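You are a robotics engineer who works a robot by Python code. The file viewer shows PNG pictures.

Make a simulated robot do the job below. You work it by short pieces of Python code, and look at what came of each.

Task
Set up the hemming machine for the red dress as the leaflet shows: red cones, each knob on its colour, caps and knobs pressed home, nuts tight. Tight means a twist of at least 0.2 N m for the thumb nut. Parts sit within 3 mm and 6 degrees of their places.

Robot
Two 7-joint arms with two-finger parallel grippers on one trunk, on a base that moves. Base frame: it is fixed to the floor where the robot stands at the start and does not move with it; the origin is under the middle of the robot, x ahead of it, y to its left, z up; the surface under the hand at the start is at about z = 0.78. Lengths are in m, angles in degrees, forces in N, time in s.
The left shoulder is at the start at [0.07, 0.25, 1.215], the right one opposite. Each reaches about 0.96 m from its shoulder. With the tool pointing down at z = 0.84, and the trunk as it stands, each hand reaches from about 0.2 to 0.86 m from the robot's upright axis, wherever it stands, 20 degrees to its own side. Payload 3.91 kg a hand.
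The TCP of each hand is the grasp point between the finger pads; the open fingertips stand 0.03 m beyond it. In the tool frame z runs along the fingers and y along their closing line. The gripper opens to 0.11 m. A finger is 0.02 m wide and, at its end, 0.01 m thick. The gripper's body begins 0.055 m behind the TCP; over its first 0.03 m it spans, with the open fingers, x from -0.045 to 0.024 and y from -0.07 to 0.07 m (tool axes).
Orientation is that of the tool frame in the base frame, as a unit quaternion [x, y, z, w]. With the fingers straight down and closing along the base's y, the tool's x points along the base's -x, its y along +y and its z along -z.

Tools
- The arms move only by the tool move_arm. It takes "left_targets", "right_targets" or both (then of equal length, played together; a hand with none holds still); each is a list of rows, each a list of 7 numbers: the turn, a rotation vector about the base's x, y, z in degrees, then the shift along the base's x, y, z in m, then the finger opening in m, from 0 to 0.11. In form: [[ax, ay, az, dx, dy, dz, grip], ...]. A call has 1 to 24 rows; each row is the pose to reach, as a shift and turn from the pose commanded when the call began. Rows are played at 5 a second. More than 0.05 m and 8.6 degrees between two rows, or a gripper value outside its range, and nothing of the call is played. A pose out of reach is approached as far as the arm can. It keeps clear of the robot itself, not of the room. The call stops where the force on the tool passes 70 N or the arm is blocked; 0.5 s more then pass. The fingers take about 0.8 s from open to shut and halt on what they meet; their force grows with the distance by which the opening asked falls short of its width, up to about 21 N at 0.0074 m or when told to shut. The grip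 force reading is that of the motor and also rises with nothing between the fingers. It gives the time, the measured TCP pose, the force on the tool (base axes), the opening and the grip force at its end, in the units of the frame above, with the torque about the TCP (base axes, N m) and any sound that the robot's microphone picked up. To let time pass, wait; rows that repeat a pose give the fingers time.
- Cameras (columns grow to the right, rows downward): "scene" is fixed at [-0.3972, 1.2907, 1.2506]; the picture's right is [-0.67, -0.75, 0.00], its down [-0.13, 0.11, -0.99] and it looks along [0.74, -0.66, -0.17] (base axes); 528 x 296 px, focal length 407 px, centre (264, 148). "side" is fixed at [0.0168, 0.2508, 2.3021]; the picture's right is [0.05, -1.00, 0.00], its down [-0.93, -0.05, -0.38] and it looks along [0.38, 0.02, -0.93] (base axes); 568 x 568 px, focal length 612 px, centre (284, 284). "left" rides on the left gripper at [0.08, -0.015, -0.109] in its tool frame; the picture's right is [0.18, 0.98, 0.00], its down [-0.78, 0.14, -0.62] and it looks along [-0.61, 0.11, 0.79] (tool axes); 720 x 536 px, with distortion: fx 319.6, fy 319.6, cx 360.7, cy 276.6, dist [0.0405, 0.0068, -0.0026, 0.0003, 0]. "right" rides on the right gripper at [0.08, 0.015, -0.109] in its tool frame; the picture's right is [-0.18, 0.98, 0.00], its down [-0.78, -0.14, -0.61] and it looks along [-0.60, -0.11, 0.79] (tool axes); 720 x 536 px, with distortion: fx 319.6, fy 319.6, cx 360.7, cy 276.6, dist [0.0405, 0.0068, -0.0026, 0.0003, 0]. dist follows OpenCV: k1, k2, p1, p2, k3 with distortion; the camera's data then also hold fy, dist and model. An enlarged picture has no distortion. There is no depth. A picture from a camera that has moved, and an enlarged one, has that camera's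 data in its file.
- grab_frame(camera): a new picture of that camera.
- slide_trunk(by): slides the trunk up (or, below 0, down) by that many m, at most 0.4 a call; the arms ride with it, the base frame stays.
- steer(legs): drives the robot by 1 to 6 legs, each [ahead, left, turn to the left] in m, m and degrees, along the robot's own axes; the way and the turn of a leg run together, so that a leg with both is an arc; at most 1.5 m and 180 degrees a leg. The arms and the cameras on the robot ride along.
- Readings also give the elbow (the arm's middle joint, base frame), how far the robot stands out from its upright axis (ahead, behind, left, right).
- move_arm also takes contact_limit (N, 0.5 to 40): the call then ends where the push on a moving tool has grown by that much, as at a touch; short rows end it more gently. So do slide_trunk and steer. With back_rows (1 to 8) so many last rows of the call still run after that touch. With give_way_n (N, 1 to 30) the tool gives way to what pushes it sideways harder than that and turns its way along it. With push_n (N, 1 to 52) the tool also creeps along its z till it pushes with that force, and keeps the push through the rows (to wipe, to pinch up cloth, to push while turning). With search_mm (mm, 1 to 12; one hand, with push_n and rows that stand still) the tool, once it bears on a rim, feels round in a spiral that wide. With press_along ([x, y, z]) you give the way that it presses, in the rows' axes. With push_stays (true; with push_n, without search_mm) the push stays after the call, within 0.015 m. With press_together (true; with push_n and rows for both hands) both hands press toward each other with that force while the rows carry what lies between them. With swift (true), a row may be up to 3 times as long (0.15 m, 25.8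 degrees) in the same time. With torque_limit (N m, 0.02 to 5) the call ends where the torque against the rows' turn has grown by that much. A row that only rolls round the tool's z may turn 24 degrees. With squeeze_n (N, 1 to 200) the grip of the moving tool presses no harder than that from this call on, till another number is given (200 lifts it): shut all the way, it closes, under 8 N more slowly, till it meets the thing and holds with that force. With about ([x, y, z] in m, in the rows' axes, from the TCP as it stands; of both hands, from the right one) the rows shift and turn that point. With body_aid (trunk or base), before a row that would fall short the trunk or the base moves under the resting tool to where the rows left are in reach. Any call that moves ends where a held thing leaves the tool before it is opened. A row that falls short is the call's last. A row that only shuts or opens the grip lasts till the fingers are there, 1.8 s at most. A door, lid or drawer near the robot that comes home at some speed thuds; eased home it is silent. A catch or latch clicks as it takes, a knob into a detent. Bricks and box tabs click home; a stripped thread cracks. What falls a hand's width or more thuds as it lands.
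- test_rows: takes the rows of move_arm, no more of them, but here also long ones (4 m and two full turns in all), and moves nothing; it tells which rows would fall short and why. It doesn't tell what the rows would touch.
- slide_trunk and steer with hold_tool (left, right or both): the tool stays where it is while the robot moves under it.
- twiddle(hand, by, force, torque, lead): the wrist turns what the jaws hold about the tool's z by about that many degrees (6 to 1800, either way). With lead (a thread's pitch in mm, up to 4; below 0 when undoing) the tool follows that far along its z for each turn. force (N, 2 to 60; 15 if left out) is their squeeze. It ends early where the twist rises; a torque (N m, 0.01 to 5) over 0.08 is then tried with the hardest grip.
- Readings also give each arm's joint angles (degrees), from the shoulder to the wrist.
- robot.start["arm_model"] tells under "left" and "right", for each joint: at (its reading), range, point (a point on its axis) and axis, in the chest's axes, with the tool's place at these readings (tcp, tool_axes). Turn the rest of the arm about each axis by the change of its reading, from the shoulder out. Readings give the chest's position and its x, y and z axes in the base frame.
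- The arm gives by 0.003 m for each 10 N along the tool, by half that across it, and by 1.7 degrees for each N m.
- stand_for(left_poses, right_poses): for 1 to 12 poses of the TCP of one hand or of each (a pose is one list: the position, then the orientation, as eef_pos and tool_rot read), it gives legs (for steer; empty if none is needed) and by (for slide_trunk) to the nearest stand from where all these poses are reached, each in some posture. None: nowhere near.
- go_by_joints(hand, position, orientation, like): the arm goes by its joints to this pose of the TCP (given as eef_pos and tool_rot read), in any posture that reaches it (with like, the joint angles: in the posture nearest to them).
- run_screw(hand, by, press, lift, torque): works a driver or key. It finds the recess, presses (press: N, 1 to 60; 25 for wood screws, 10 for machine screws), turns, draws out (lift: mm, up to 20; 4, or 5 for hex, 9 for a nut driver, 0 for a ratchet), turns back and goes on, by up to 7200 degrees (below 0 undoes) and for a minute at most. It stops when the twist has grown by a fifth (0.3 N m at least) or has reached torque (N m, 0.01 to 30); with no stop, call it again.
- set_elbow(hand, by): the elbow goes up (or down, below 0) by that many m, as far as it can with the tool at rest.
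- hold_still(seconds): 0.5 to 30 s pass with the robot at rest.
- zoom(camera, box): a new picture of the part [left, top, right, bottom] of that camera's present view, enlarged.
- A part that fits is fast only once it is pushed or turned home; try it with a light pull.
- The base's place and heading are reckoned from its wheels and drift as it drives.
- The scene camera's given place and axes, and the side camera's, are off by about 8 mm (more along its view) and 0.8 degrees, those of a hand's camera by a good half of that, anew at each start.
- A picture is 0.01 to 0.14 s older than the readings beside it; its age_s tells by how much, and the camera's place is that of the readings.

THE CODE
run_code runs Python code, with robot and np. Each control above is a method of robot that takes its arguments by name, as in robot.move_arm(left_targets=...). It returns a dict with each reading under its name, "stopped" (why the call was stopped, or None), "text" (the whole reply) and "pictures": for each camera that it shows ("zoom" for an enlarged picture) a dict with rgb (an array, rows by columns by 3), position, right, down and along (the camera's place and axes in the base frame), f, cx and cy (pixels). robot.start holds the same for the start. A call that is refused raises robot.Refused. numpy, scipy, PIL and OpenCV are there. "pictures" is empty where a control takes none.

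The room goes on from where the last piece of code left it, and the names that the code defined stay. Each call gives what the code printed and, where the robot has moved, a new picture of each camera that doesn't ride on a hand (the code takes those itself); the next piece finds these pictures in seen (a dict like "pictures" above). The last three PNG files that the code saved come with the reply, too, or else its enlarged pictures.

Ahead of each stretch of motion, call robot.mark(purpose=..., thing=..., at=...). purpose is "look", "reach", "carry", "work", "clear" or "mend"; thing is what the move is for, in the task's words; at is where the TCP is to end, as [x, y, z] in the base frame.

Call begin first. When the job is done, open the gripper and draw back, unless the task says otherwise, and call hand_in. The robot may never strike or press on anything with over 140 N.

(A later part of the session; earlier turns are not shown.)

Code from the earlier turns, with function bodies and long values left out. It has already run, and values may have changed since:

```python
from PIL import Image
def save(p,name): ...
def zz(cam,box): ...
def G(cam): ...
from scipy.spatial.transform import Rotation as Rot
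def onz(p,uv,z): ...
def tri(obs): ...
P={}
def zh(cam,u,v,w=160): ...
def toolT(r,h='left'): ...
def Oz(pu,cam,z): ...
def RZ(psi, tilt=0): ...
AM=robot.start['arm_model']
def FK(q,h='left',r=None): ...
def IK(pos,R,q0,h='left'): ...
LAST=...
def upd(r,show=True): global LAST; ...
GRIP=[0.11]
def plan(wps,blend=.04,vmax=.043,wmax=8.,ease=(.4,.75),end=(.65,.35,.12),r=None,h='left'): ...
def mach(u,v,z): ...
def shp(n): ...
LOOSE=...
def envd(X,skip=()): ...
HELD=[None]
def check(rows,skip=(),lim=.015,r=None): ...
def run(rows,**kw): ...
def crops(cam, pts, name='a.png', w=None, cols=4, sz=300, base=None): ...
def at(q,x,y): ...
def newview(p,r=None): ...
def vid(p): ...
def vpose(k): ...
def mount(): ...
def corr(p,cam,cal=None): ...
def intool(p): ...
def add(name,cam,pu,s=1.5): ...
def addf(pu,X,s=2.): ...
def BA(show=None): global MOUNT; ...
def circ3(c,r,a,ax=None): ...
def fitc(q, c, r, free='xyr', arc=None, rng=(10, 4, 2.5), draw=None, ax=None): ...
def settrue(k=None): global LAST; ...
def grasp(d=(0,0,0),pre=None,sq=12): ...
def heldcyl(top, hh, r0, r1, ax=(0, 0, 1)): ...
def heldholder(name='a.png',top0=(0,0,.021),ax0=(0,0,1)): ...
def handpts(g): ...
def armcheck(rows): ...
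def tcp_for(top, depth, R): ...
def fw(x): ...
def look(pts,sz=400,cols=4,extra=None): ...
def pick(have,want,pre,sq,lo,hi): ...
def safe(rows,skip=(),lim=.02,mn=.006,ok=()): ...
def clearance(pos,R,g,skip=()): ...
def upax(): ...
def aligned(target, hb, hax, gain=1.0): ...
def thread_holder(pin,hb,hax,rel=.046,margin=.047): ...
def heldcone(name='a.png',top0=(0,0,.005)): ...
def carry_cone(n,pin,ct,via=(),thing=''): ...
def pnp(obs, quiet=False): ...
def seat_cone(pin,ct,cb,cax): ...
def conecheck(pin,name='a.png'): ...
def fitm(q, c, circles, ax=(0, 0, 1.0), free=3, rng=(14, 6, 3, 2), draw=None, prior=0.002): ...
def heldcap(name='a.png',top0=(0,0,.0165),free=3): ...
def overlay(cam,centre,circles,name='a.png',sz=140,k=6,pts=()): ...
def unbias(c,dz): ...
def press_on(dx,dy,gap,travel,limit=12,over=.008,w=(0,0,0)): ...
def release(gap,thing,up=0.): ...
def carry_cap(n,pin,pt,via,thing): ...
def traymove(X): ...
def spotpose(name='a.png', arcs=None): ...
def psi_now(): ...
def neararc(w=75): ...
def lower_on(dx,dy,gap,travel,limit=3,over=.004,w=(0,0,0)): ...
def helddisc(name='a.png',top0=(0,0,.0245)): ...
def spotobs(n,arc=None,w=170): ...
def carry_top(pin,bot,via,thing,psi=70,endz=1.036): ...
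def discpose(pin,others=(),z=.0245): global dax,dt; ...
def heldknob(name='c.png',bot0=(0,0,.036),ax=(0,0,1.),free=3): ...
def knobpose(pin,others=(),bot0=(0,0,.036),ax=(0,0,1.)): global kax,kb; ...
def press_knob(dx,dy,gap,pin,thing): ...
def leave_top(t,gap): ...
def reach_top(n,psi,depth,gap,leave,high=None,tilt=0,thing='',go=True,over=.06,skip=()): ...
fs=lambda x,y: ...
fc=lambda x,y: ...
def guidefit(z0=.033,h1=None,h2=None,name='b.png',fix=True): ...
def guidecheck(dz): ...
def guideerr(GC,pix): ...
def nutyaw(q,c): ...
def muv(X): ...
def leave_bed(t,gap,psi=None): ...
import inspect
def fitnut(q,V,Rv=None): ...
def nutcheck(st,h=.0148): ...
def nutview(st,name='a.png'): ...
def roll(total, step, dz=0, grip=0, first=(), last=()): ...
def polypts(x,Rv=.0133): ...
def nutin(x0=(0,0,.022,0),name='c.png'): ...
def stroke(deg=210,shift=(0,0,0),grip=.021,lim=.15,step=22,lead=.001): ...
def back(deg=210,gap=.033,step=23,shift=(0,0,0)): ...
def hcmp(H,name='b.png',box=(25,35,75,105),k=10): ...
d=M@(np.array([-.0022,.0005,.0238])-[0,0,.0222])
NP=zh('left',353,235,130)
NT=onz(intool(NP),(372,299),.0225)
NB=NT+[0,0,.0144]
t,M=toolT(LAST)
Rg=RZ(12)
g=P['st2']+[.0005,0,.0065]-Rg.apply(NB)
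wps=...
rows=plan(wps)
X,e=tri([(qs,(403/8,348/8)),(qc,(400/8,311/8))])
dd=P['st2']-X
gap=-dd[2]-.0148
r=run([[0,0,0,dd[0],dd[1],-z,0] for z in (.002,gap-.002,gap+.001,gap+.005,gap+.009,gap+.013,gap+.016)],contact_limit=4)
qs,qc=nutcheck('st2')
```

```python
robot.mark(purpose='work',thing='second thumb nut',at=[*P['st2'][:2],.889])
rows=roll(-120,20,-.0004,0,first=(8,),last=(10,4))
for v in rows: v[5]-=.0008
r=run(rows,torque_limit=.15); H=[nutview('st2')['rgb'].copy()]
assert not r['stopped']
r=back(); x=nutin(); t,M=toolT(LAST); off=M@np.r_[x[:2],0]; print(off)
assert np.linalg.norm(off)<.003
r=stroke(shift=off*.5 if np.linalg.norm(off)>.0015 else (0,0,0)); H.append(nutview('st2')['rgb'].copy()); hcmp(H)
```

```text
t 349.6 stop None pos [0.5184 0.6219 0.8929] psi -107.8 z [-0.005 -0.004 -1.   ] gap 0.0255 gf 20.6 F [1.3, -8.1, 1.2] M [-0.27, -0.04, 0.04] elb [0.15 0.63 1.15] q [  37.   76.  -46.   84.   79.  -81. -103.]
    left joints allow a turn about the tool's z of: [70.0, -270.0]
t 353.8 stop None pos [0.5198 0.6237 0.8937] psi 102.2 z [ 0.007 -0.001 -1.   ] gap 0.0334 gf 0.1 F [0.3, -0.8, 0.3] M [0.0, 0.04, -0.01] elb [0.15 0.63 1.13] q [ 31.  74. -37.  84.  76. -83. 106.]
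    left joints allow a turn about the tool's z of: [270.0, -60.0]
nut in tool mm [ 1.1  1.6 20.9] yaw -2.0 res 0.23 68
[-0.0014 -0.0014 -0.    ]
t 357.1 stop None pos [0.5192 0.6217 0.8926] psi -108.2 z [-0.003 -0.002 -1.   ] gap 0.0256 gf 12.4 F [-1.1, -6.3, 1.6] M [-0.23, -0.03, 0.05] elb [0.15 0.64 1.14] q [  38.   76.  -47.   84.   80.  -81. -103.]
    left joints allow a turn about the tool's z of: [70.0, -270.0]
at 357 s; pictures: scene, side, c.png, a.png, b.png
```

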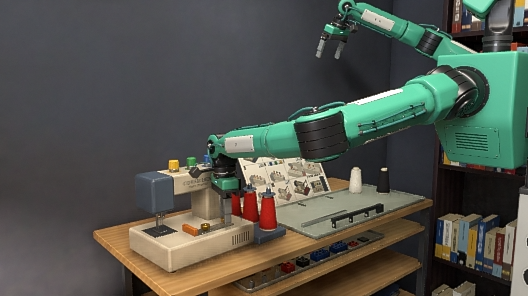

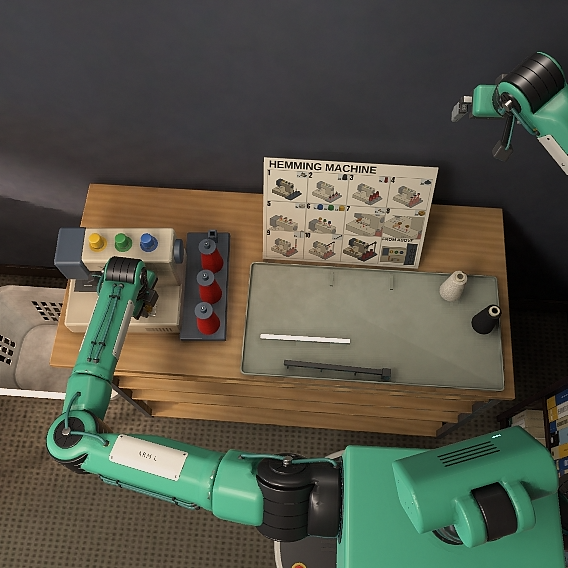

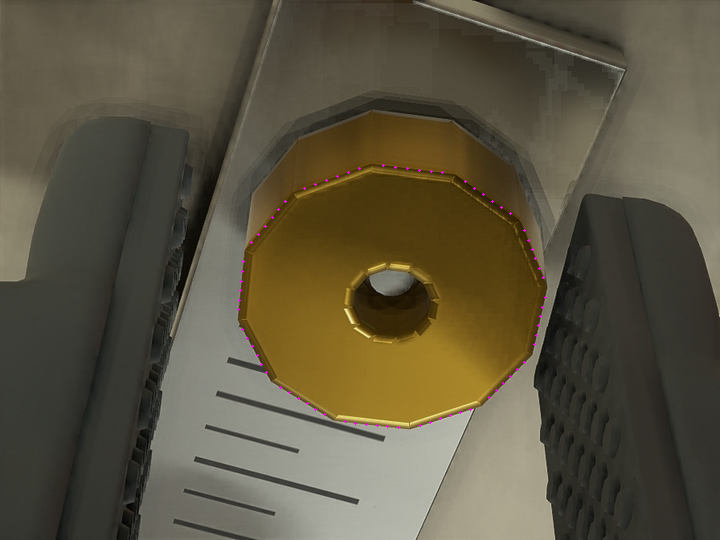

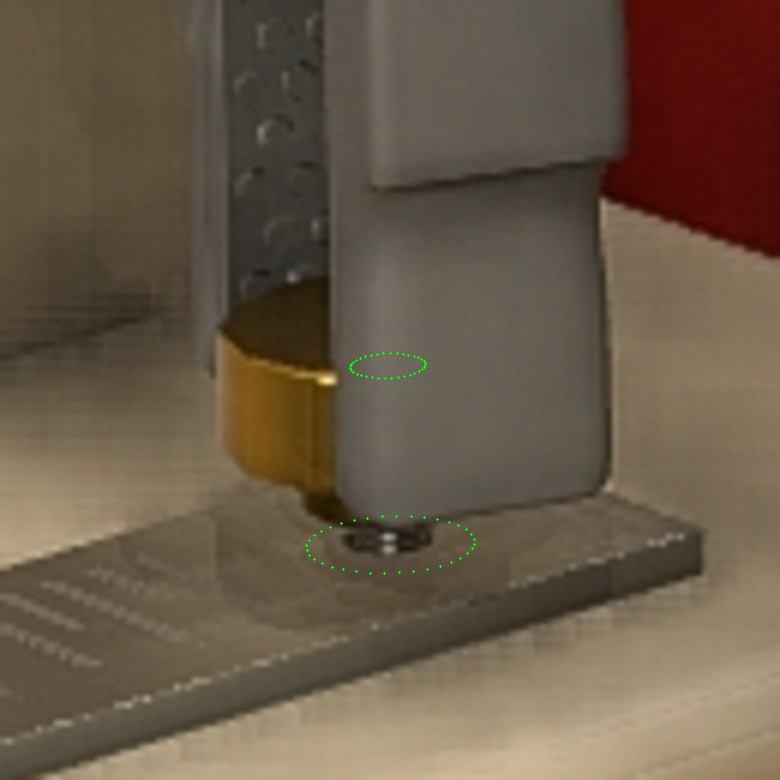

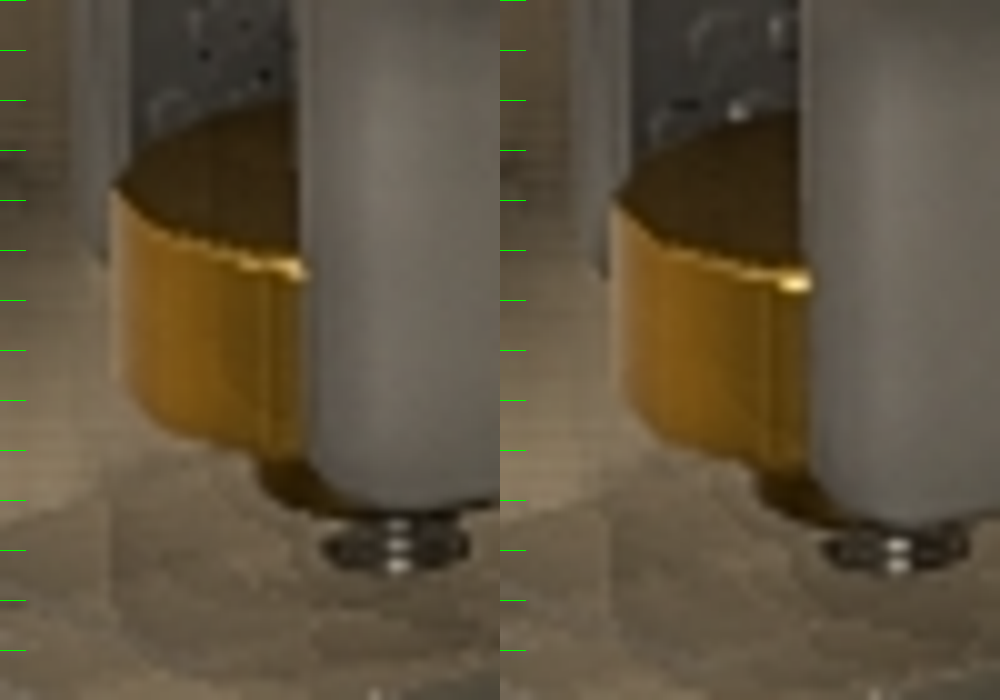

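```python
for i in range(5):
    r=back(shift=(-.0003,-.0008,0) if i==0 else (0,0,0)); x=nutin()
    t,M=toolT(LAST); off=M@np.r_[x[:2],0]; assert np.linalg.norm(off)<.003
    r=stroke(step=22 if i<4 else 18); H.append(nutview('st2')['rgb'].copy())
    if r['stopped']: break
hcmp(H[2:],k=7)
```

```text
t 361.4 stop None pos [0.5194 0.6244 0.892 ] psi 102.2 z [ 0.003  0.    -1.   ] gap 0.0325 gf 0.2 F [-0.6, 0.0, 0.9] M [0.02, 0.01, -0.03] elb [0.15 0.63 1.13] q [ 32.  74. -39.  85.  77. -83. 107.]
    left joints allow a turn about the tool's z of: [280.0, -60.0]
nut in tool mm [ 0.8  0.2 20.6] yaw -0.1 res 0.24 68
t 364.7 stop None pos [0.5184 0.6224 0.8913] psi -107.8 z [-0.005 -0.004 -1.   ] gap 0.0259 gf 12.6 F [-0.9, -3.3, 1.8] M [-0.05, 0.01, 0.0] elb [0.15 0.63 1.14] q [  37.   76.  -46.   84.   79.  -82. -103.]
    left joints allow a turn about the tool's z of: [70.0, -270.0]
t 368.5 stop None pos [0.5183 0.624  0.8923] psi 102.2 z [ 0.009 -0.002 -1.   ] gap 0.0328 gf 0.1 F [-0.2, 0.6, -0.1] M [0.02, -0.03, -0.03] elb [0.15 0.63 1.13] q [ 30.  74. -36.  85.  77. -83. 106.]
    left joints allow a turn about the tool's z of: [280.0, -60.0]
nut in tool mm [ 0.2  0.3 20.6] yaw 0.3 res 0.27 68
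t 371.7 stop None pos [0.518  0.6225 0.8903] psi -107.8 z [-0.004  0.005 -1.   ] gap 0.0256 gf 12.2 F [2.6, -0.4, -0.5] M [0.06, 0.0, 0.01] elb [0.15 0.63 1.14] q [  35.   75.  -43.   85.   78.  -82. -103.]
    left joints allow a turn about the tool's z of: [70.0, -270.0]
t 374.8 stop None pos [0.5185 0.6248 0.8906] psi 102.3 z [ 0.    -0.003 -1.   ] gap 0.0328 gf 0.1 F [0.1, 0.8, -0.2] M [-0.01, -0.01, 0.0] elb [0.14 0.63 1.13] q [ 30.  74. -36.  85.  76. -84. 107.]
    left joints allow a turn about the tool's z of: [280.0, -60.0]
nut in tool mm [-1.4 -0.2 22.8] yaw -0.2 res 0.65 60
t 377.9 stop None pos [0.5182 0.6238 0.8903] psi -107.8 z [-0.004 -0.001 -1.   ] gap 0.0256 gf 12.9 F [1.1, -3.2, 0.3] M [0.0, -0.02, -0.03] elb [0.15 0.63 1.14] q [  37.   76.  -45.   85.   79.  -82. -103.]
    left joints allow a turn about the tool's z of: [70.0, -270.0]
t 381.0 stop None pos [0.5208 0.6241 0.8915] psi 101.9 z [ 0.002 -0.001 -1.   ] gap 0.0325 gf 0.1 F [0.0, 0.4, 0.2] M [0.0, -0.01, 0.0] elb [0.15 0.63 1.13] q [ 32.  74. -38.  85.  77. -83. 106.]
    left joints allow a turn about the tool's z of: [280.0, -60.0]
nut in tool mm [ 0.2  0.9 21.4] yaw -0.1 res 0.20 65
t 384.2 stop None pos [0.518  0.6236 0.8901] psi -107.8 z [-0.004 -0.005 -1.   ] gap 0.0256 gf 12.5 F [0.6, -5.0, 1.7] M [-0.05, -0.03, 0.05] elb [0.15 0.63 1.14] q [  36.   75.  -44.   84.   79.  -82. -103.]
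    left joints allow a turn about the tool's z of: [70.0, -270.0]
t 388.1 stop None pos [0.52   0.6227 0.8904] psi 102.2 z [ 0.006 -0.005 -1.   ] gap 0.0326 gf 0.1 F [0.2, -0.2, -0.1] M [0.0, 0.02, -0.02] elb [0.14 0.63 1.12] q [ 28.  73. -34.  84.  76. -84. 106.]
    left joints allow a turn about the tool's z of: [280.0, -90.0]
nut in tool mm [-1.9  0.4 22.9] yaw -0.2 res 0.46 57
t 391.8 stop None pos [0.5182 0.6222 0.8881] psi -108.1 z [-0.002 -0.001 -1.   ] gap 0.0257 gf 12.4 F [3.2, -2.8, 0.4] M [0.01, -0.07, 0.05] elb [0.15 0.63 1.14] q [  36.   75.  -44.   84.   79.  -81. -103.]
    left joints allow a turn about the tool's z of: [70.0, -300.0]
at 392 s; pictures: scene, side, c.png, a.png, b.png
```

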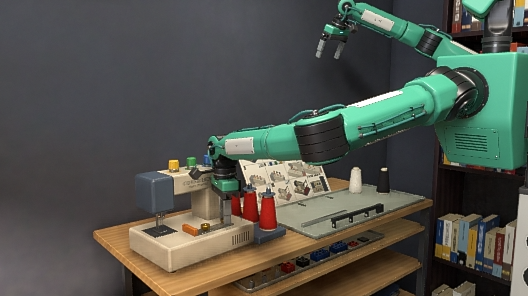

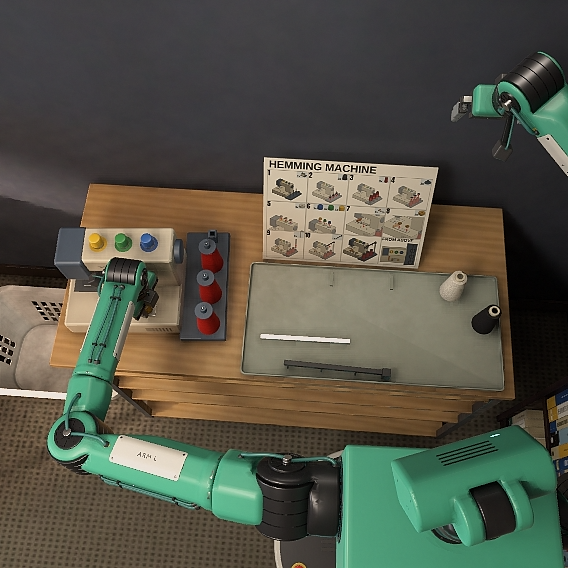

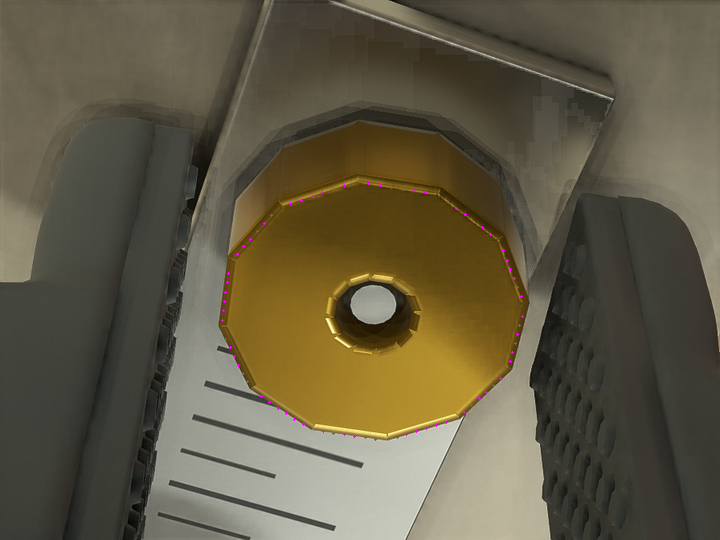

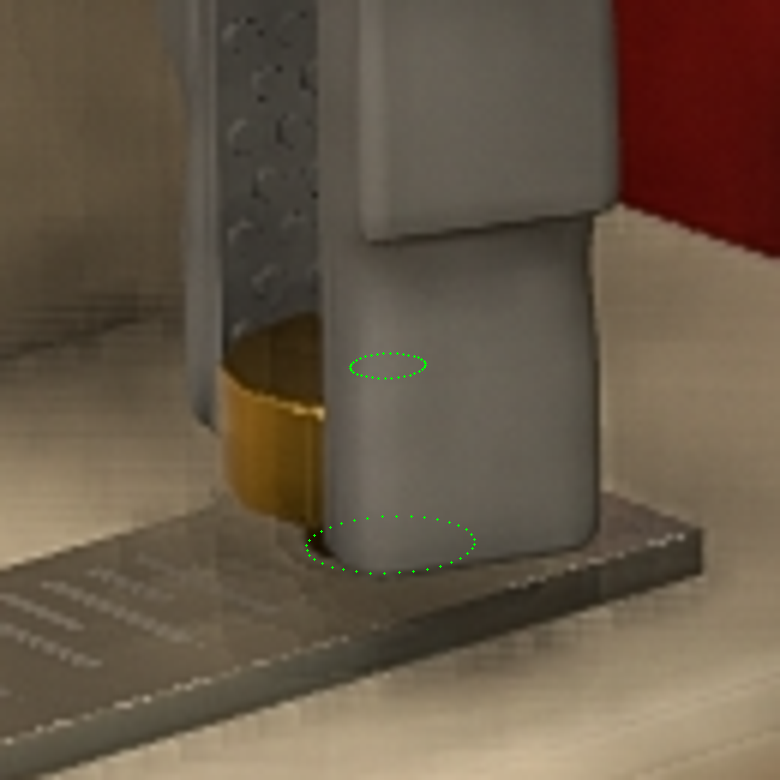

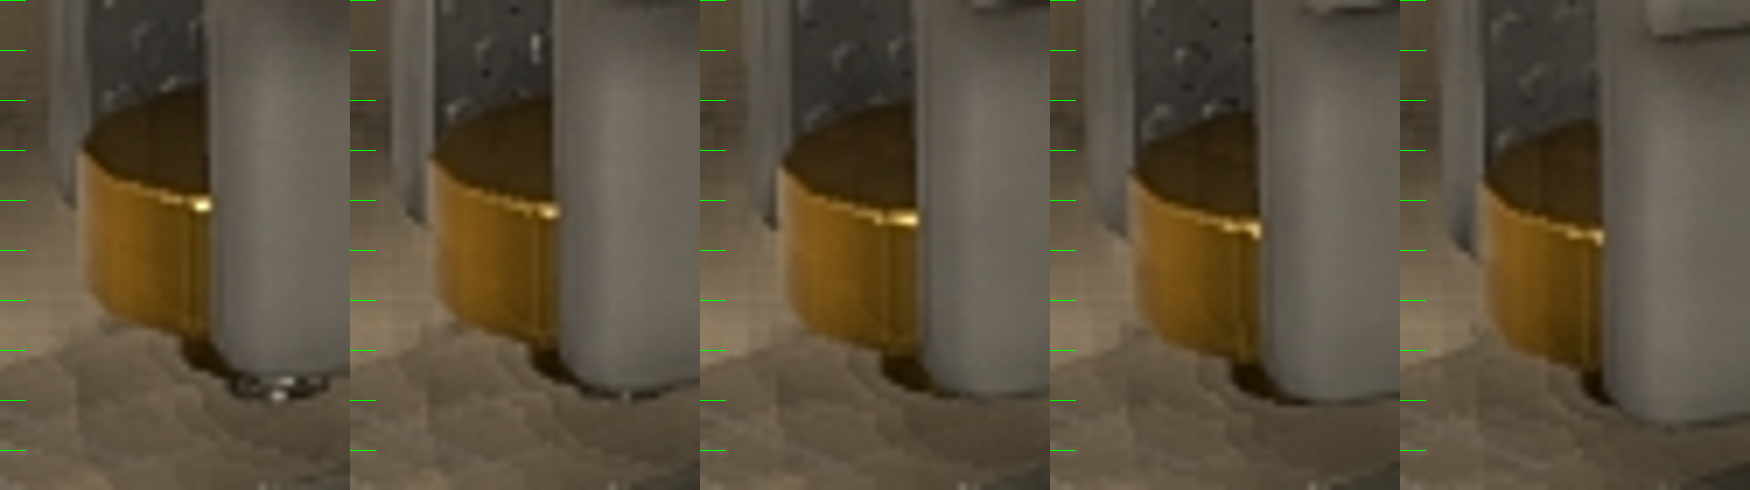

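```python
r=back(); x=nutin(name='b.png')
A=np.cumsum([10,16,16,16,14,12,10,9,8,7,7,6,6,6,6,6,6,6,6,6,6])
rows=[[0,0,0,0,0,0,0]]+[[0,0,-a,0,0,-a/360e3,0] for a in A]
r=run(rows,torque_limit=.24); x=nutin(); q2=nutview('st2')
```

```text
t 395.4 stop None pos [0.5187 0.6239 0.889 ] psi 102.5 z [ 0.007 -0.001 -1.   ] gap 0.0327 gf 0.0 F [0.2, 1.4, -0.4] M [-0.02, 0.0, -0.04] elb [0.14 0.63 1.12] q [ 28.  73. -34.  85.  75. -84. 107.]
    left joints allow a turn about the tool's z of: [270.0, -90.0]
nut in tool mm [-1.6  0.1 22.3] yaw -0.0 res 0.64 59
t 400.2 stop stopped in row 13 (left hand): the torque grew by the amount asked; the commanded pose is now the measured one pos [0.5204 0.6236 0.8873] psi -21.3 z [-0.003 -0.006 -1.   ] gap 0.0257 gf 21.1 F [-0.2, -2.0, 0.4] M [0.0, -0.04, -0.18] elb [0.15 0.63 1.13] q [ 32.  74. -39.  84.  77. -83. -17.]
    left joints allow a turn about the tool's z of: [150.0, -190.0] | stopped in row 13 (left hand): the torque grew by the amount asked; the commanded pose is now the measured one
nut in tool mm [-2.2  0.4 23.6] yaw -1.0 res 0.50 62
at 400 s; pictures: scene, side, b.png, c.png, a.png
```

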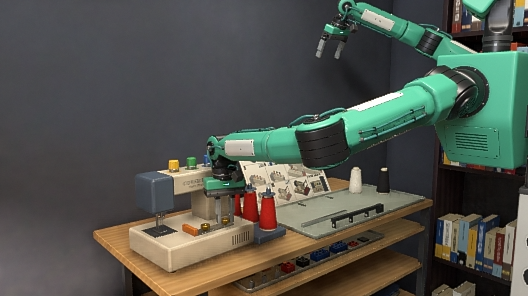

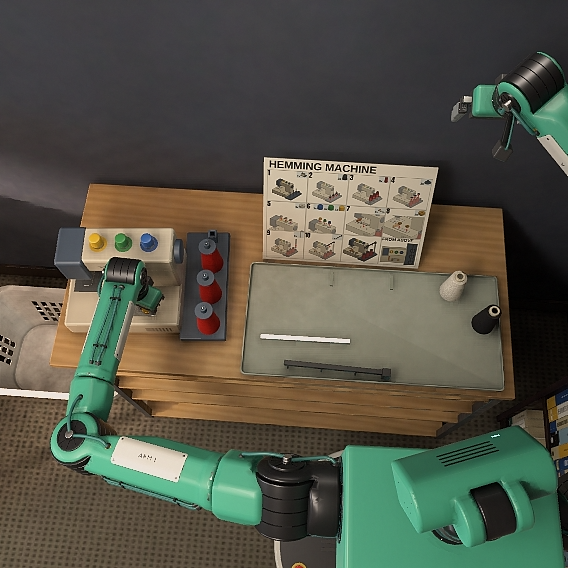

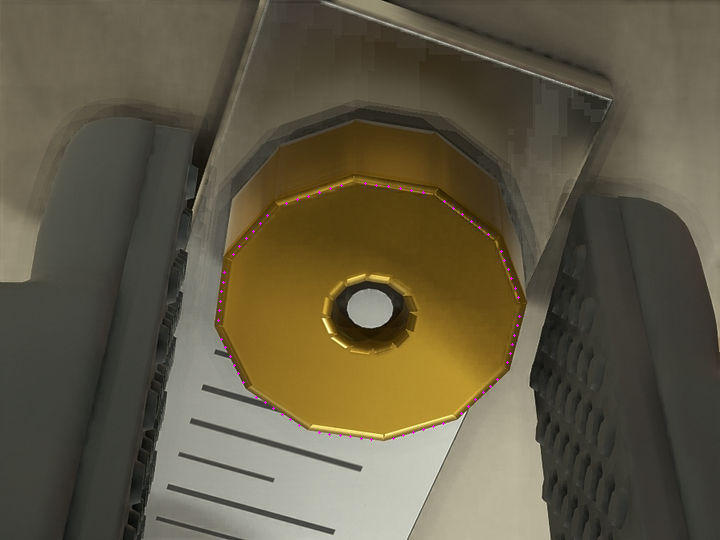

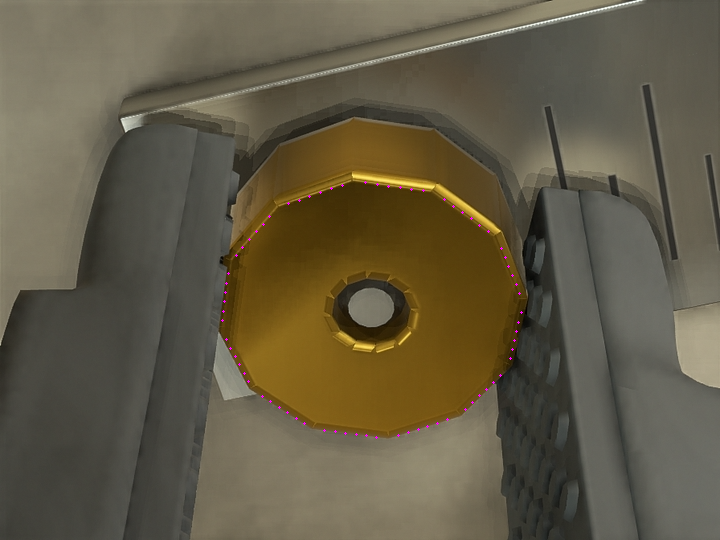

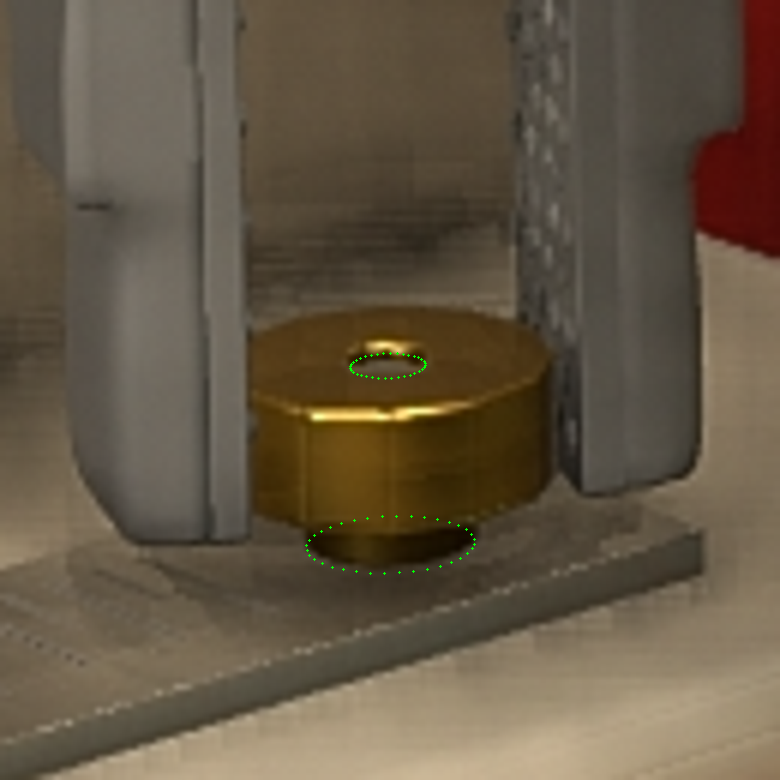

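```python
r=run([[0,0,0,0,0,0,.032]])
x=nutin(name='b.png'); a0=psi_now()-np.degrees(x[3])
r=robot.twiddle(hand='left',by=70,force=60,torque=.26,lead=1.0); upd(r); GRIP[0]=.0407
x=nutin(); print('nut turned',a0-(psi_now()-np.degrees(x[3]))); q2=nutview('st2')
```

```text
t 401.0 stop None pos [0.5192 0.6228 0.8872] psi -20.9 z [-0.003 -0.006 -1.   ] gap 0.0326 gf 0.0 F [0.4, 0.6, 0.2] M [0.01, 0.01, -0.02] elb [0.15 0.63 1.13] q [ 32.  74. -39.  84.  77. -83. -17.]
    left joints allow a turn about the tool's z of: [150.0, -190.0]
nut in tool mm [ 0.3 -0.4 19.3] yaw -0.8 res 0.42 61
t 412.2 stop the twist at the wrist rose to the torque asked for pos [0.5197 0.6225 0.8871] psi -39.4 z [-0.008 -0.004 -1.   ] gap 0.0398 gf 0.1 F [0.6, -0.3, 0.5] M [0.0, -0.01, -0.01] elb [0.15 0.63 1.13] q [ 32.  74. -39.  84.  77. -83. -35.]
    fingers rolled: 1.0 | strokes: 2 | stopped: the twist at the wrist rose to the torque asked for
nut in tool mm [-1.4  0.6 23. ] yaw -0.6 res 0.82 60
nut turned 18.66491666281318
at 412 s; pictures: scene, side, b.png, c.png, a.png
```

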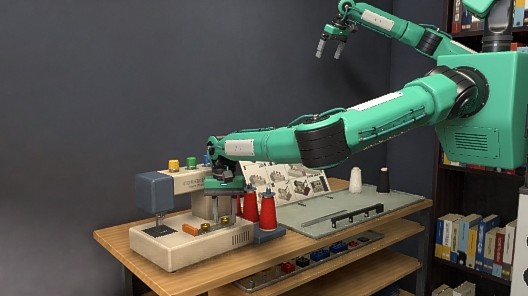

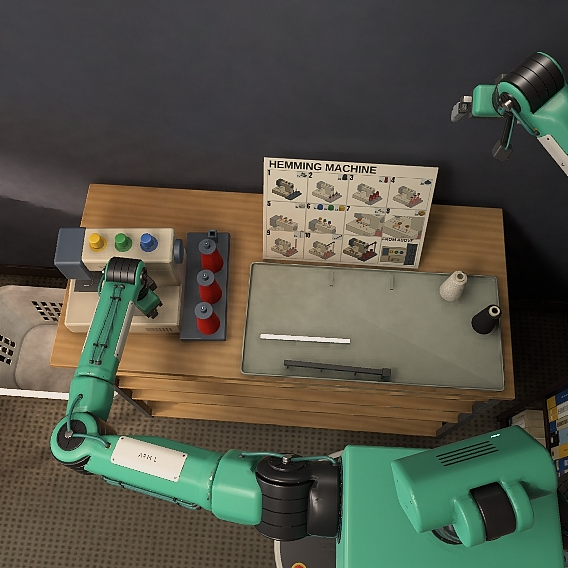

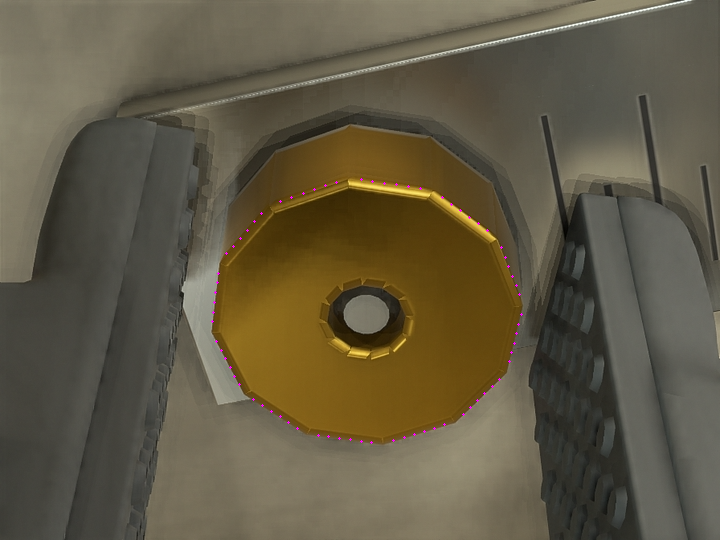

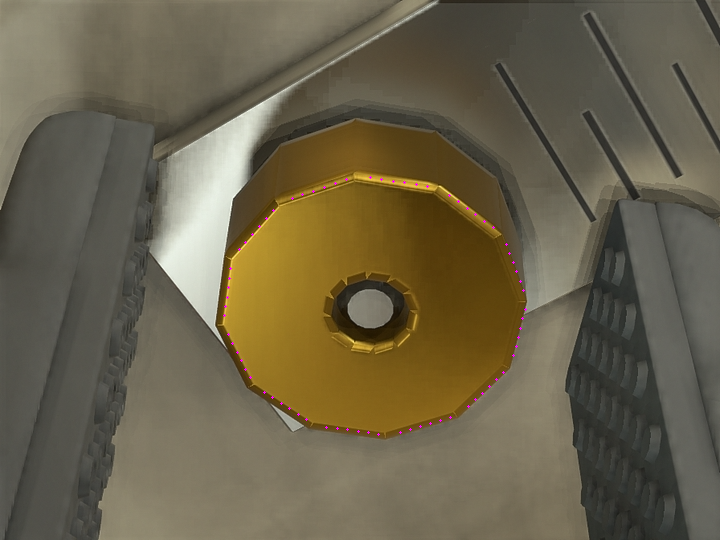

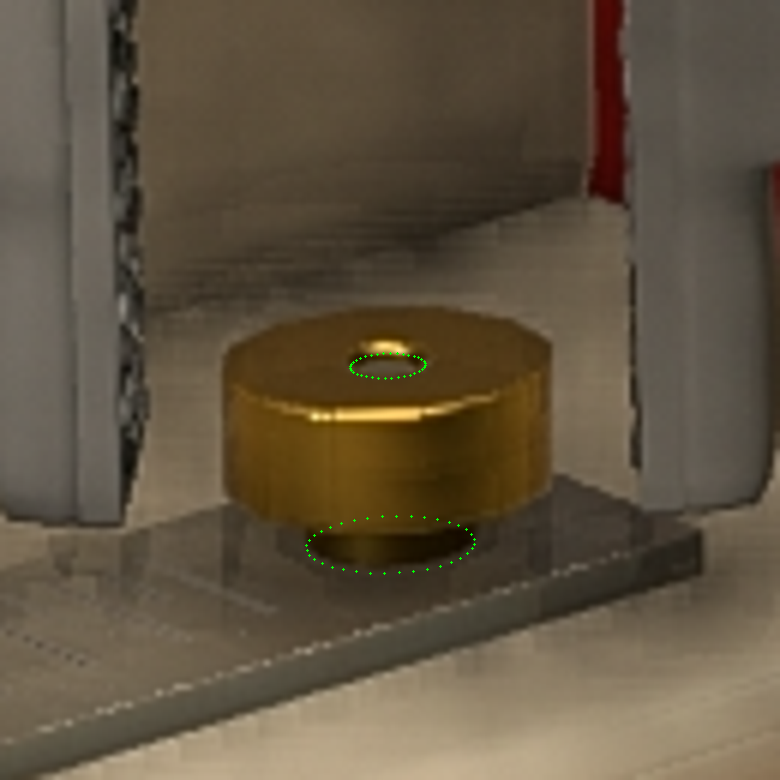

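```python
a0=psi_now()-np.degrees(x[3])
r=run([[0,0,0,0,0,0,0]]+[[0,0,-a,0,0,0,0] for a in(4,9,14,17)]); x=nutin(); print('nut turned',a0-(psi_now()-np.degrees(x[3])))
p=zz('side',[240,310,400,400]); save(p,'a.png')
```

```text
t 413.8 stop None pos [0.5202 0.6236 0.8879] psi -55.8 z [-0.005 -0.002 -1.   ] gap 0.0255 gf 20.9 F [0.5, -1.7, 0.1] M [-0.01, -0.02, 0.28] elb [0.15 0.63 1.13] q [ 33.  74. -40.  84.  77. -83. -51.]
    left joints allow a turn about the tool's z of: [120.0, -250.0]
nut in tool mm [-4.1  0.7 27. ] yaw -2.8 res 0.27 68
nut turned 14.245943795343067
at 414 s; pictures: scene, side, c.png, a.png
```

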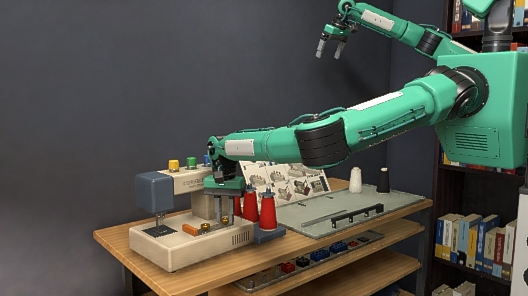

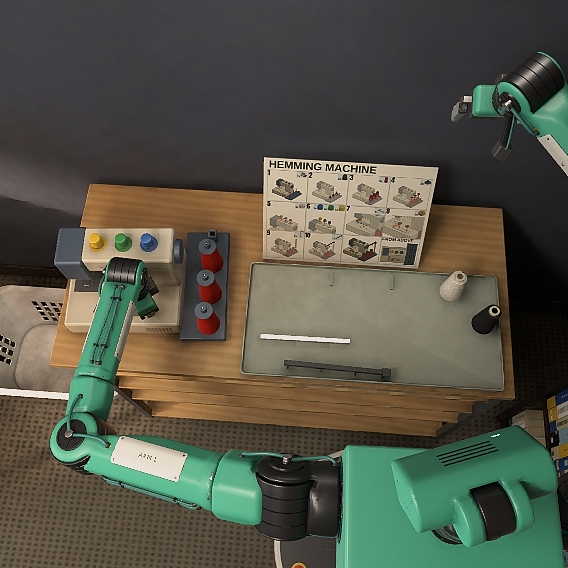

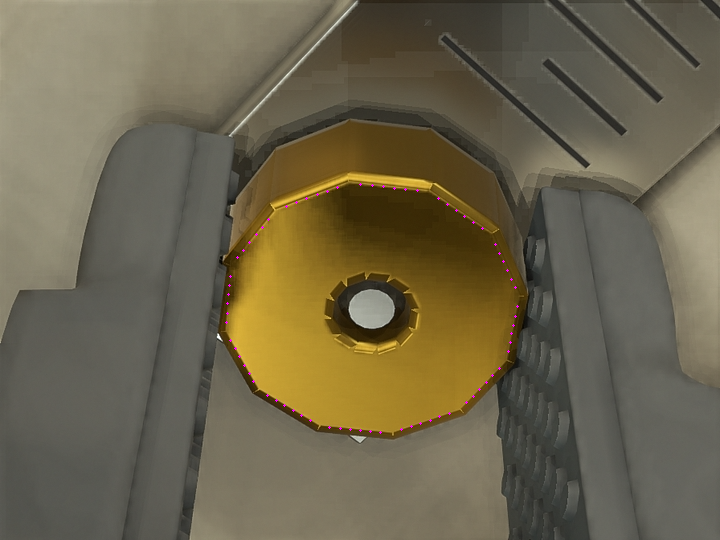

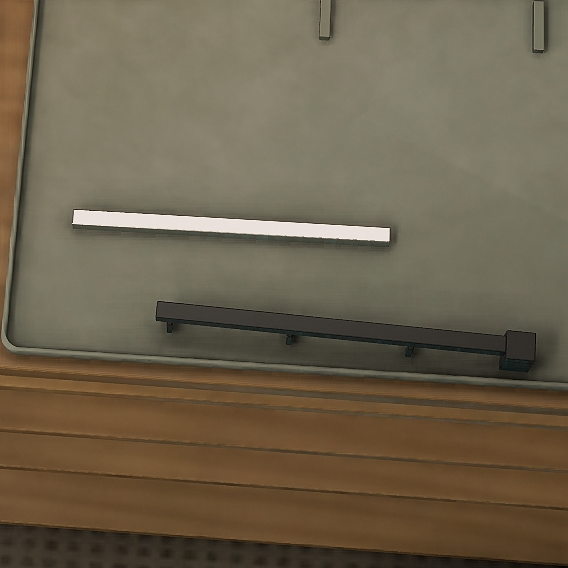

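```python
A=crops('side',{'mL':np.array([.483,.341,.795]),'mR':np.array([.479,.112,.795]),'sk':np.array([.746,.484,.842]),'lf':np.array([.83,.355,1.02])},'a.png',sz=200,cols=4)
im=Image.open('a.png'); im.resize((im.width*2,im.height*2),Image.BICUBIC).save('a.png')
B=crops('scene',{'mL':np.array([.483,.341,.795]),'mR':np.array([.479,.112,.795]),'tL':np.array([.411,.277,.81]),'lf':np.array([.83,.355,1.02])},'b.png',sz=200,cols=4)
im=Image.open('b.png'); im.resize((im.width*2,im.height*2),Image.BICUBIC).save('b.png')
print(AM['left']['range'])
```

```text
[[-66.0, 170.0], [-23.0, 147.0], [-147.0, 147.0], [2.0, 144.0], [-164.0, 164.0], [-115.0, 115.0], [-172.0, 172.0]]
at 414 s; pictures: a.png, b.png
```

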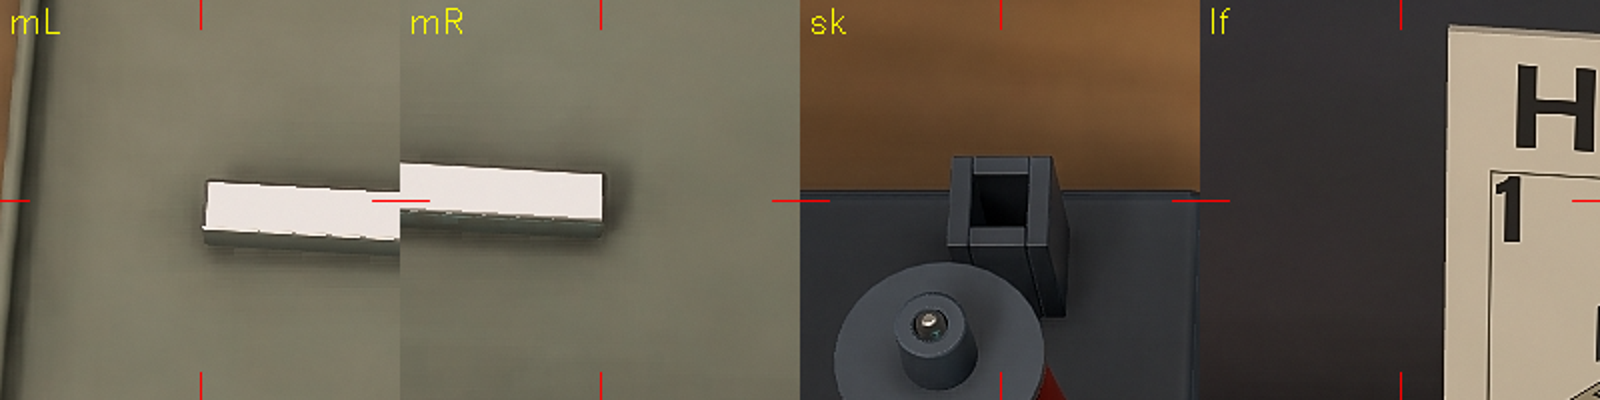

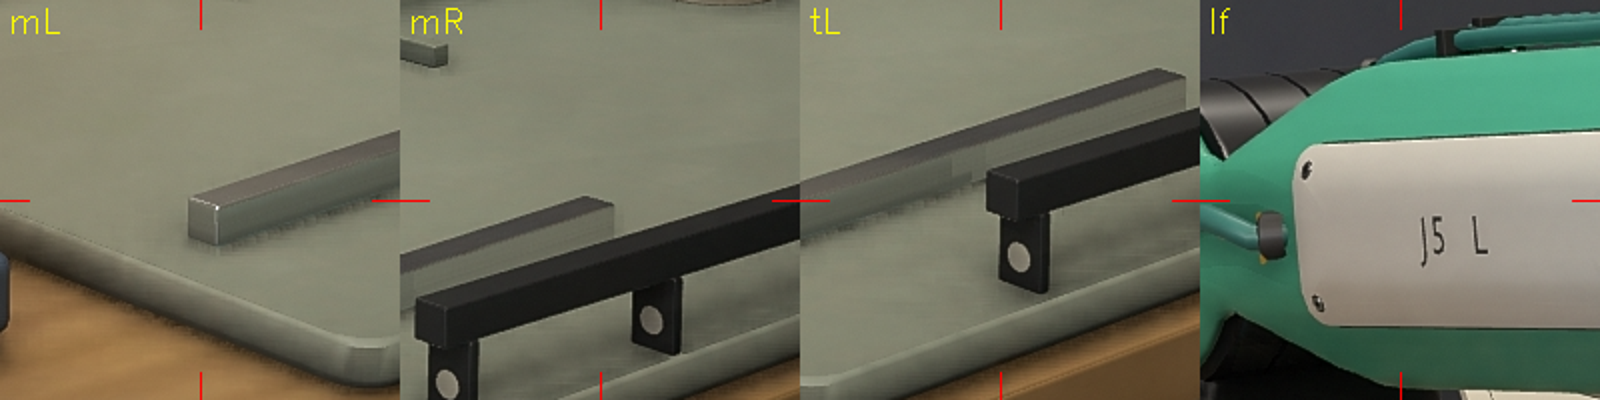

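```python
def T2(qa,a,qb,b):
    pa=at(qa,a[0]/2,a[1]/2); pb=at(qb,b[0]/2,b[1]/2); return tri([(corr(pa[0],'side'),pa[1]),(corr(pb[0],'scene'),pb[1])])
mc=[T2(A['mL'],(207.5,180.5),B['mL'],(188,199)),T2(A['mL'],(205,228),B['mL'],(218,206)),T2(A['mR'],(603,173),B['mR'],(587,196)),T2(A['mR'],(603,222),B['mR'],(615,203))]
for m in mc: print(m)
print('foot',T2(A['mL'],(205,243),B['mL'],(218,246)))
for z in (.842,):
    I=[Oz(at(A['sk'],x/2,y/2),'side',z) for x,y in[(973,173),(1028,173),(1026,227),(971,227)]]; O=[Oz(at(A['sk'],x/2,y/2),'side',z) for x,y in[(953,156),(1051,156),(1048,245),(948,245)]]
    print(np.array(I),np.mean(I,0),[round(np.linalg.norm(I[i]-I[i-1])*1000,1) for i in range(4)],[round(np.linalg.norm(O[i]-O[i-1])*1000,1) for i in range(4)],np.mean(O,0))
print([P[k] for k in('sk1','sk2','sk3','sk4')], mach(.16,0,.842))
# leaflet's top left corner, from an older scene picture and the side view
ps=corr(G('side'),'side'); pc=corr(G('scene'),'scene')
pa=at(A['lf'],1449/2,25/2); print(tri([(corr(pa[0],'side'),pa[1]),(pc,(230,139))]), onz(ps,(262,258),.78), tri([(ps,(439,167)),(pc,(308,130))]))
```

```text
(array([0.4881, 0.3399, 0.7936]), [0.3, 0.3])
(array([0.4772, 0.3397, 0.7944]), [0.2, 0.2])
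(array([0.4849, 0.1113, 0.7947]), [0.2, 0.2])
(array([0.4742, 0.1113, 0.795 ]), [0.0, 0.0])
foot (array([0.4771, 0.34  , 0.7832]), [0.1, 0.1])
[[0.7524 0.4906 0.842 ]
 [0.753  0.4784 0.842 ]
 [0.7396 0.4775 0.842 ]
 [0.739  0.4897 0.842 ]] [0.746  0.4841 0.842 ] [np.float64(13.4), np.float64(12.2), np.float64(13.4), np.float64(12.2)] [np.float64(22.1), np.float64(21.8), np.float64(22.1), np.float64(22.2)] [0.7459 0.4839 0.842 ]
[array([0.7567, 0.4957, 0.8419]), array([0.7575, 0.4735, 0.8419]), array([0.7355, 0.4725, 0.8418]), array([0.7347, 0.4946, 0.8419])] [0.7459 0.484  0.842 ]
(array([0.8618, 0.3475, 1.038 ]), [1.8, 1.8]) [0.7086 0.3515 0.78  ] (array([ 0.847 , -0.0759,  1.0438]), [1.4, 1.4])
at 414 s; pictures: none, as the robot has not moved
```

```python
P['nut2']=np.r_[P['st2'][:2],.866]; LOOSE['nut2']=None
ML=np.r_[(mc[0][0]+mc[1][0])[:2]/2,.7888]; MR=np.r_[(mc[2][0]+mc[3][0])[:2]/2,.7888]; MC=(ML+MR)/2; mdir=(ML-MR)/np.linalg.norm(ML-MR); MLEN=np.linalg.norm(ML-MR)+.0008
print(MC,mdir,MLEN); SK=np.array([.746,.484,.842])
src=inspect.getsource(envd).replace("((.700+(X[:,2]-.78)*.52)-X[:,0])*.887","((.706+(X[:,2]-.78)*.594)-X[:,0])*.86"); exec(src)
def frame(d,n,alpha,camup):
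    z=np.cos(np.radians(alpha))*d+np.sin(np.radians(alpha))*n; x=np.sin(np.radians(alpha))*d-np.cos(np.radians(alpha))*n
    if not camup: x=-x
    return Rot.from_matrix(np.stack([x,np.cross(z,x),z],1))
def armclear(q):
    J=FK(q)[2]; X=np.vstack([np.linspace(J[1],J[3],8),np.linspace(J[3],J[5],10)]); d=envd(X); k=min(d,key=d.get); return round(d[k]-.06,3),k,J[3].round(2)
q0=np.array(LAST['left_joint angles']); dn=np.array([0,0,-1.])
def bestIK(pos,R,seeds):
    out=[]
    for s in seeds:
        q,e=IK(pos,R,np.array(s,float)); out.append((e>.5,np.abs(q-seeds[0]).sum(),q,e))
    out.sort(key=lambda o:o[:2]); return out[0][2:]
seeds=[[50,45,-65,95,65,-85,0],[50,45,-65,95,65,-85,120],[50,45,-65,95,65,-85,-120],[30,30,-20,90,0,-60,0]]
for alpha in(45,52):
  tau=90-alpha
  for sgn,nm in((1,'bottom=left end'),(-1,'bottom=right end')):
    for camup in(True,False):
        R=frame(sgn*mdir,dn,alpha,camup); tip=MC.copy(); tip[2]=.785+.01*np.sin(np.radians(tau)); pos=tip-.03*R.as_matrix()[:,2]
        q,e=bestIK(pos,R,seeds); print('PICK',alpha,nm,'camup',camup,[(round(c[0]*1000),c[1]) for c in[clearance(pos,R,.03,skip=('mast',))]],q.round(0),round(e,1),armclear(q))
  for yaw in(0,90,-90):
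    n=np.array([np.cos(np.radians(yaw+2.72)),np.sin(np.radians(yaw+2.72)),0])
    for camup in(True,False):
        R=frame(dn,n,alpha,camup); tip=np.r_[SK[:2],.806+.115]-n*.003; pos=tip-.03*R.as_matrix()[:,2]
        q,e=bestIK(pos,R,seeds); print('  PUT',alpha,'pointing',yaw,'cam under',camup,[(round(c[0]*1000),c[1]) for c in[clearance(pos,R,.03)]],q.round(0),round(e,1),armclear(q))
```

```text
[0.4811 0.2255 0.7888] [0.0137 0.9999 0.    ] 0.22931838979815525
PICK 45 bottom=left end camup True [(9, 'body-tarm')] [  67.   26. -105.  100.   56. -115.  -10.] 0.0 (np.float64(0.077), 'tarm', array([0.41, 0.41, 1.08]))
PICK 45 bottom=left end camup False [(10, 'body-tarm')] [  67.   26. -105.  100.   56. -115.  170.] 0.0 (np.float64(0.076), 'tarm', array([0.41, 0.41, 1.08]))
PICK 45 bottom=right end camup True [(23, 'body-tarm')] [ 32.  60. -59. 102. 104. -53. 107.] 0.0 (np.float64(0.02), 'cone1', array([0.19, 0.59, 1.05]))
PICK 45 bottom=right end camup False [(16, 'cam-rimL')] [ 28.  59. -53. 102. 102. -56. -72.] 0.0 (np.float64(0.02), 'cone1', array([0.19, 0.58, 1.04]))
  PUT 45 pointing 0 cam under True [(-5, 'body-wheel')] [ 43.  58. -44.  88.  47. -51.  29.] 0.0 (np.float64(0.038), 'wheel', array([0.23, 0.58, 1.07]))
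  PUT 45 pointing 0 cam under False [(-5, 'body-wheel')] [  52.   62.  -60.   88.   49.  -46. -145.] 0.0 (np.float64(0.038), 'wheel', array([0.24, 0.6 , 1.11]))
  PUT 45 pointing 90 cam under True [(11, 'cam-leaflet')] [  65.   30.  -61.   55.   21. -105.  106.] 0.0 (np.float64(0.051), 'leaflet', array([0.4 , 0.43, 1.09]))
  PUT 45 pointing 90 cam under False [(23, 'body-leaflet')] [ 78.  32. -91.  55.  45. -99. -63.] 0.0 (np.float64(0.051), 'leaflet', array([0.41, 0.45, 1.15]))
  PUT 45 pointing -90 cam under True [(9, 'body-column')] [  75.   32.  -42.    6.   90.  -98. -115.] 11.8 (np.float64(0.004), 'kBp', array([0.41, 0.45, 1.15]))
  PUT 45 pointing -90 cam under False [(9, 'body-column')] [ 75.  32. -43.   6.  90. -98.  65.] 11.7 (np.float64(0.004), 'kBp', array([0.41, 0.45, 1.15]))
PICK 52 bottom=left end camup True [(16, 'body-tarm')] [  60.   31.  -94.  103.   51. -115.  -15.] 0.0 (np.float64(0.092), 'tarm', array([0.38, 0.44, 1.05]))
PICK 52 bottom=left end camup False [(17, 'body-tarm')] [  60.   31.  -94.  103.   51. -115.  165.] 0.0 (np.float64(0.092), 'tarm', array([0.38, 0.44, 1.05]))
PICK 52 bottom=right end camup True [(24, 'body-tarm')] [ 31.  58. -55. 105.  92. -58. 117.] 0.0 (np.float64(0.041), 'cap1', array([0.2 , 0.58, 1.04]))
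PICK 52 bottom=right end camup False [(24, 'body-tarm')] [ 30.  58. -54. 105.  92. -59. -63.] 0.0 (np.float64(0.041), 'cap1', array([0.19, 0.58, 1.04]))
  PUT 52 pointing 0 cam under True [(-5, 'cam-cap2')] [ 36.  58. -38.  90.  39. -45.  32.] 0.0 (np.float64(0.027), 'wheel', array([0.21, 0.58, 1.05]))
  PUT 52 pointing 0 cam under False [(-5, 'body-wheel')] [  49.   64.  -60.   90.   40.  -39. -136.] 0.1 (np.float64(0.027), 'wheel', array([0.23, 0.6 , 1.11]))
  PUT 52 pointing 90 cam under True [(1, 'cam-leaflet')] [  65.   28.  -64.   53.   16. -107.  107.] 0.0 (np.float64(0.04), 'leaflet', array([0.4 , 0.42, 1.08]))
  PUT 52 pointing 90 cam under False [(15, 'body-leaflet')] [  78.   30.  -95.   53.   42. -101.  -62.] 0.0 (np.float64(0.04), 'leaflet', array([0.42, 0.43, 1.15]))
  PUT 52 pointing -90 cam under True [(9, 'body-column')] [  73.   33.  -39.    6.   94.  -99. -115.] 20.2 (np.float64(-0.011), 'kBp', array([0.4 , 0.46, 1.14]))
  PUT 52 pointing -90 cam under False [(9, 'body-column')] [ 73.  33. -40.   6.  95. -99.  65.] 20.2 (np.float64(-0.011), 'kBp', array([0.4 , 0.46, 1.14]))
at 414 s; pictures: none, as the robot has not moved
```

```python
ALPHA=44.; Rp=frame(-mdir,dn,ALPHA,True); tipP=MC.copy(); tipP[2]=.7845+.01*np.sin(np.radians(90-ALPHA)); gP=tipP-.03*Rp.as_matrix()[:,2]
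nS=np.array([np.cos(np.radians(92.72)),np.sin(np.radians(92.72)),0]); Rs=frame(dn,nS,ALPHA,True)
print(gP,Rp.as_matrix().round(2),(RZ(89.2,46)*Rp.inv()).magnitude(),(RZ(89.2,-46)*Rp.inv()).magnitude())
HELD[0]=None; GRIP_=GRIP[0]; GRIP[0]=.036
t,M=toolT(LAST)
wps=[(t+[-.002,0,.045],RZ(-47),.036,.02),(np.r_[.495,.58,1.02],RZ(-15),.036,.05),(np.r_[.485,.41,1.03],RZ(30,12),.036,.06),(np.r_[gP[0],gP[1],.95],RZ(72,36),.036,.05),(gP+[0,0,.05],Rp,.036,.03),(gP+[0,0,.009],)]
rows=plan(wps,vmax=.049,wmax=8.5,ease=(.6,),end=(.6,.25)); b=check(rows,skip=('nut2','st2','gplate'),lim=.025); armcheck(rows)
print(robot.test_rows(left_targets=rows[:24].tolist())['text']); GRIP[0]=GRIP_
```

```text
[0.4814 0.2471 0.8125] [[-0.01 -1.   -0.01]
 [-0.69  0.01 -0.72]
 [ 0.72  0.   -0.69]] 0.00028822503966315354 1.6057029318906118
21 rows; close: {'finger-bed': (17.1, 0), 'body-column': (4.0, 0), 'body-marm': (4.0, 0), 'wrist-column': (21.1, 0), 'wrist-marm': (21.1, 0), 'finger-mast': (7.2, 20), 'finger-tray': (12.5, 20)}
arm (np.float64(0.024), 'cone1', 20) ik err 0.0 q [ 15.  52. -33. 104.  94. -67. 110.] elbow [0.16 0.56 0.99]
every row is in reach
at 414 s; pictures: scene, side
```

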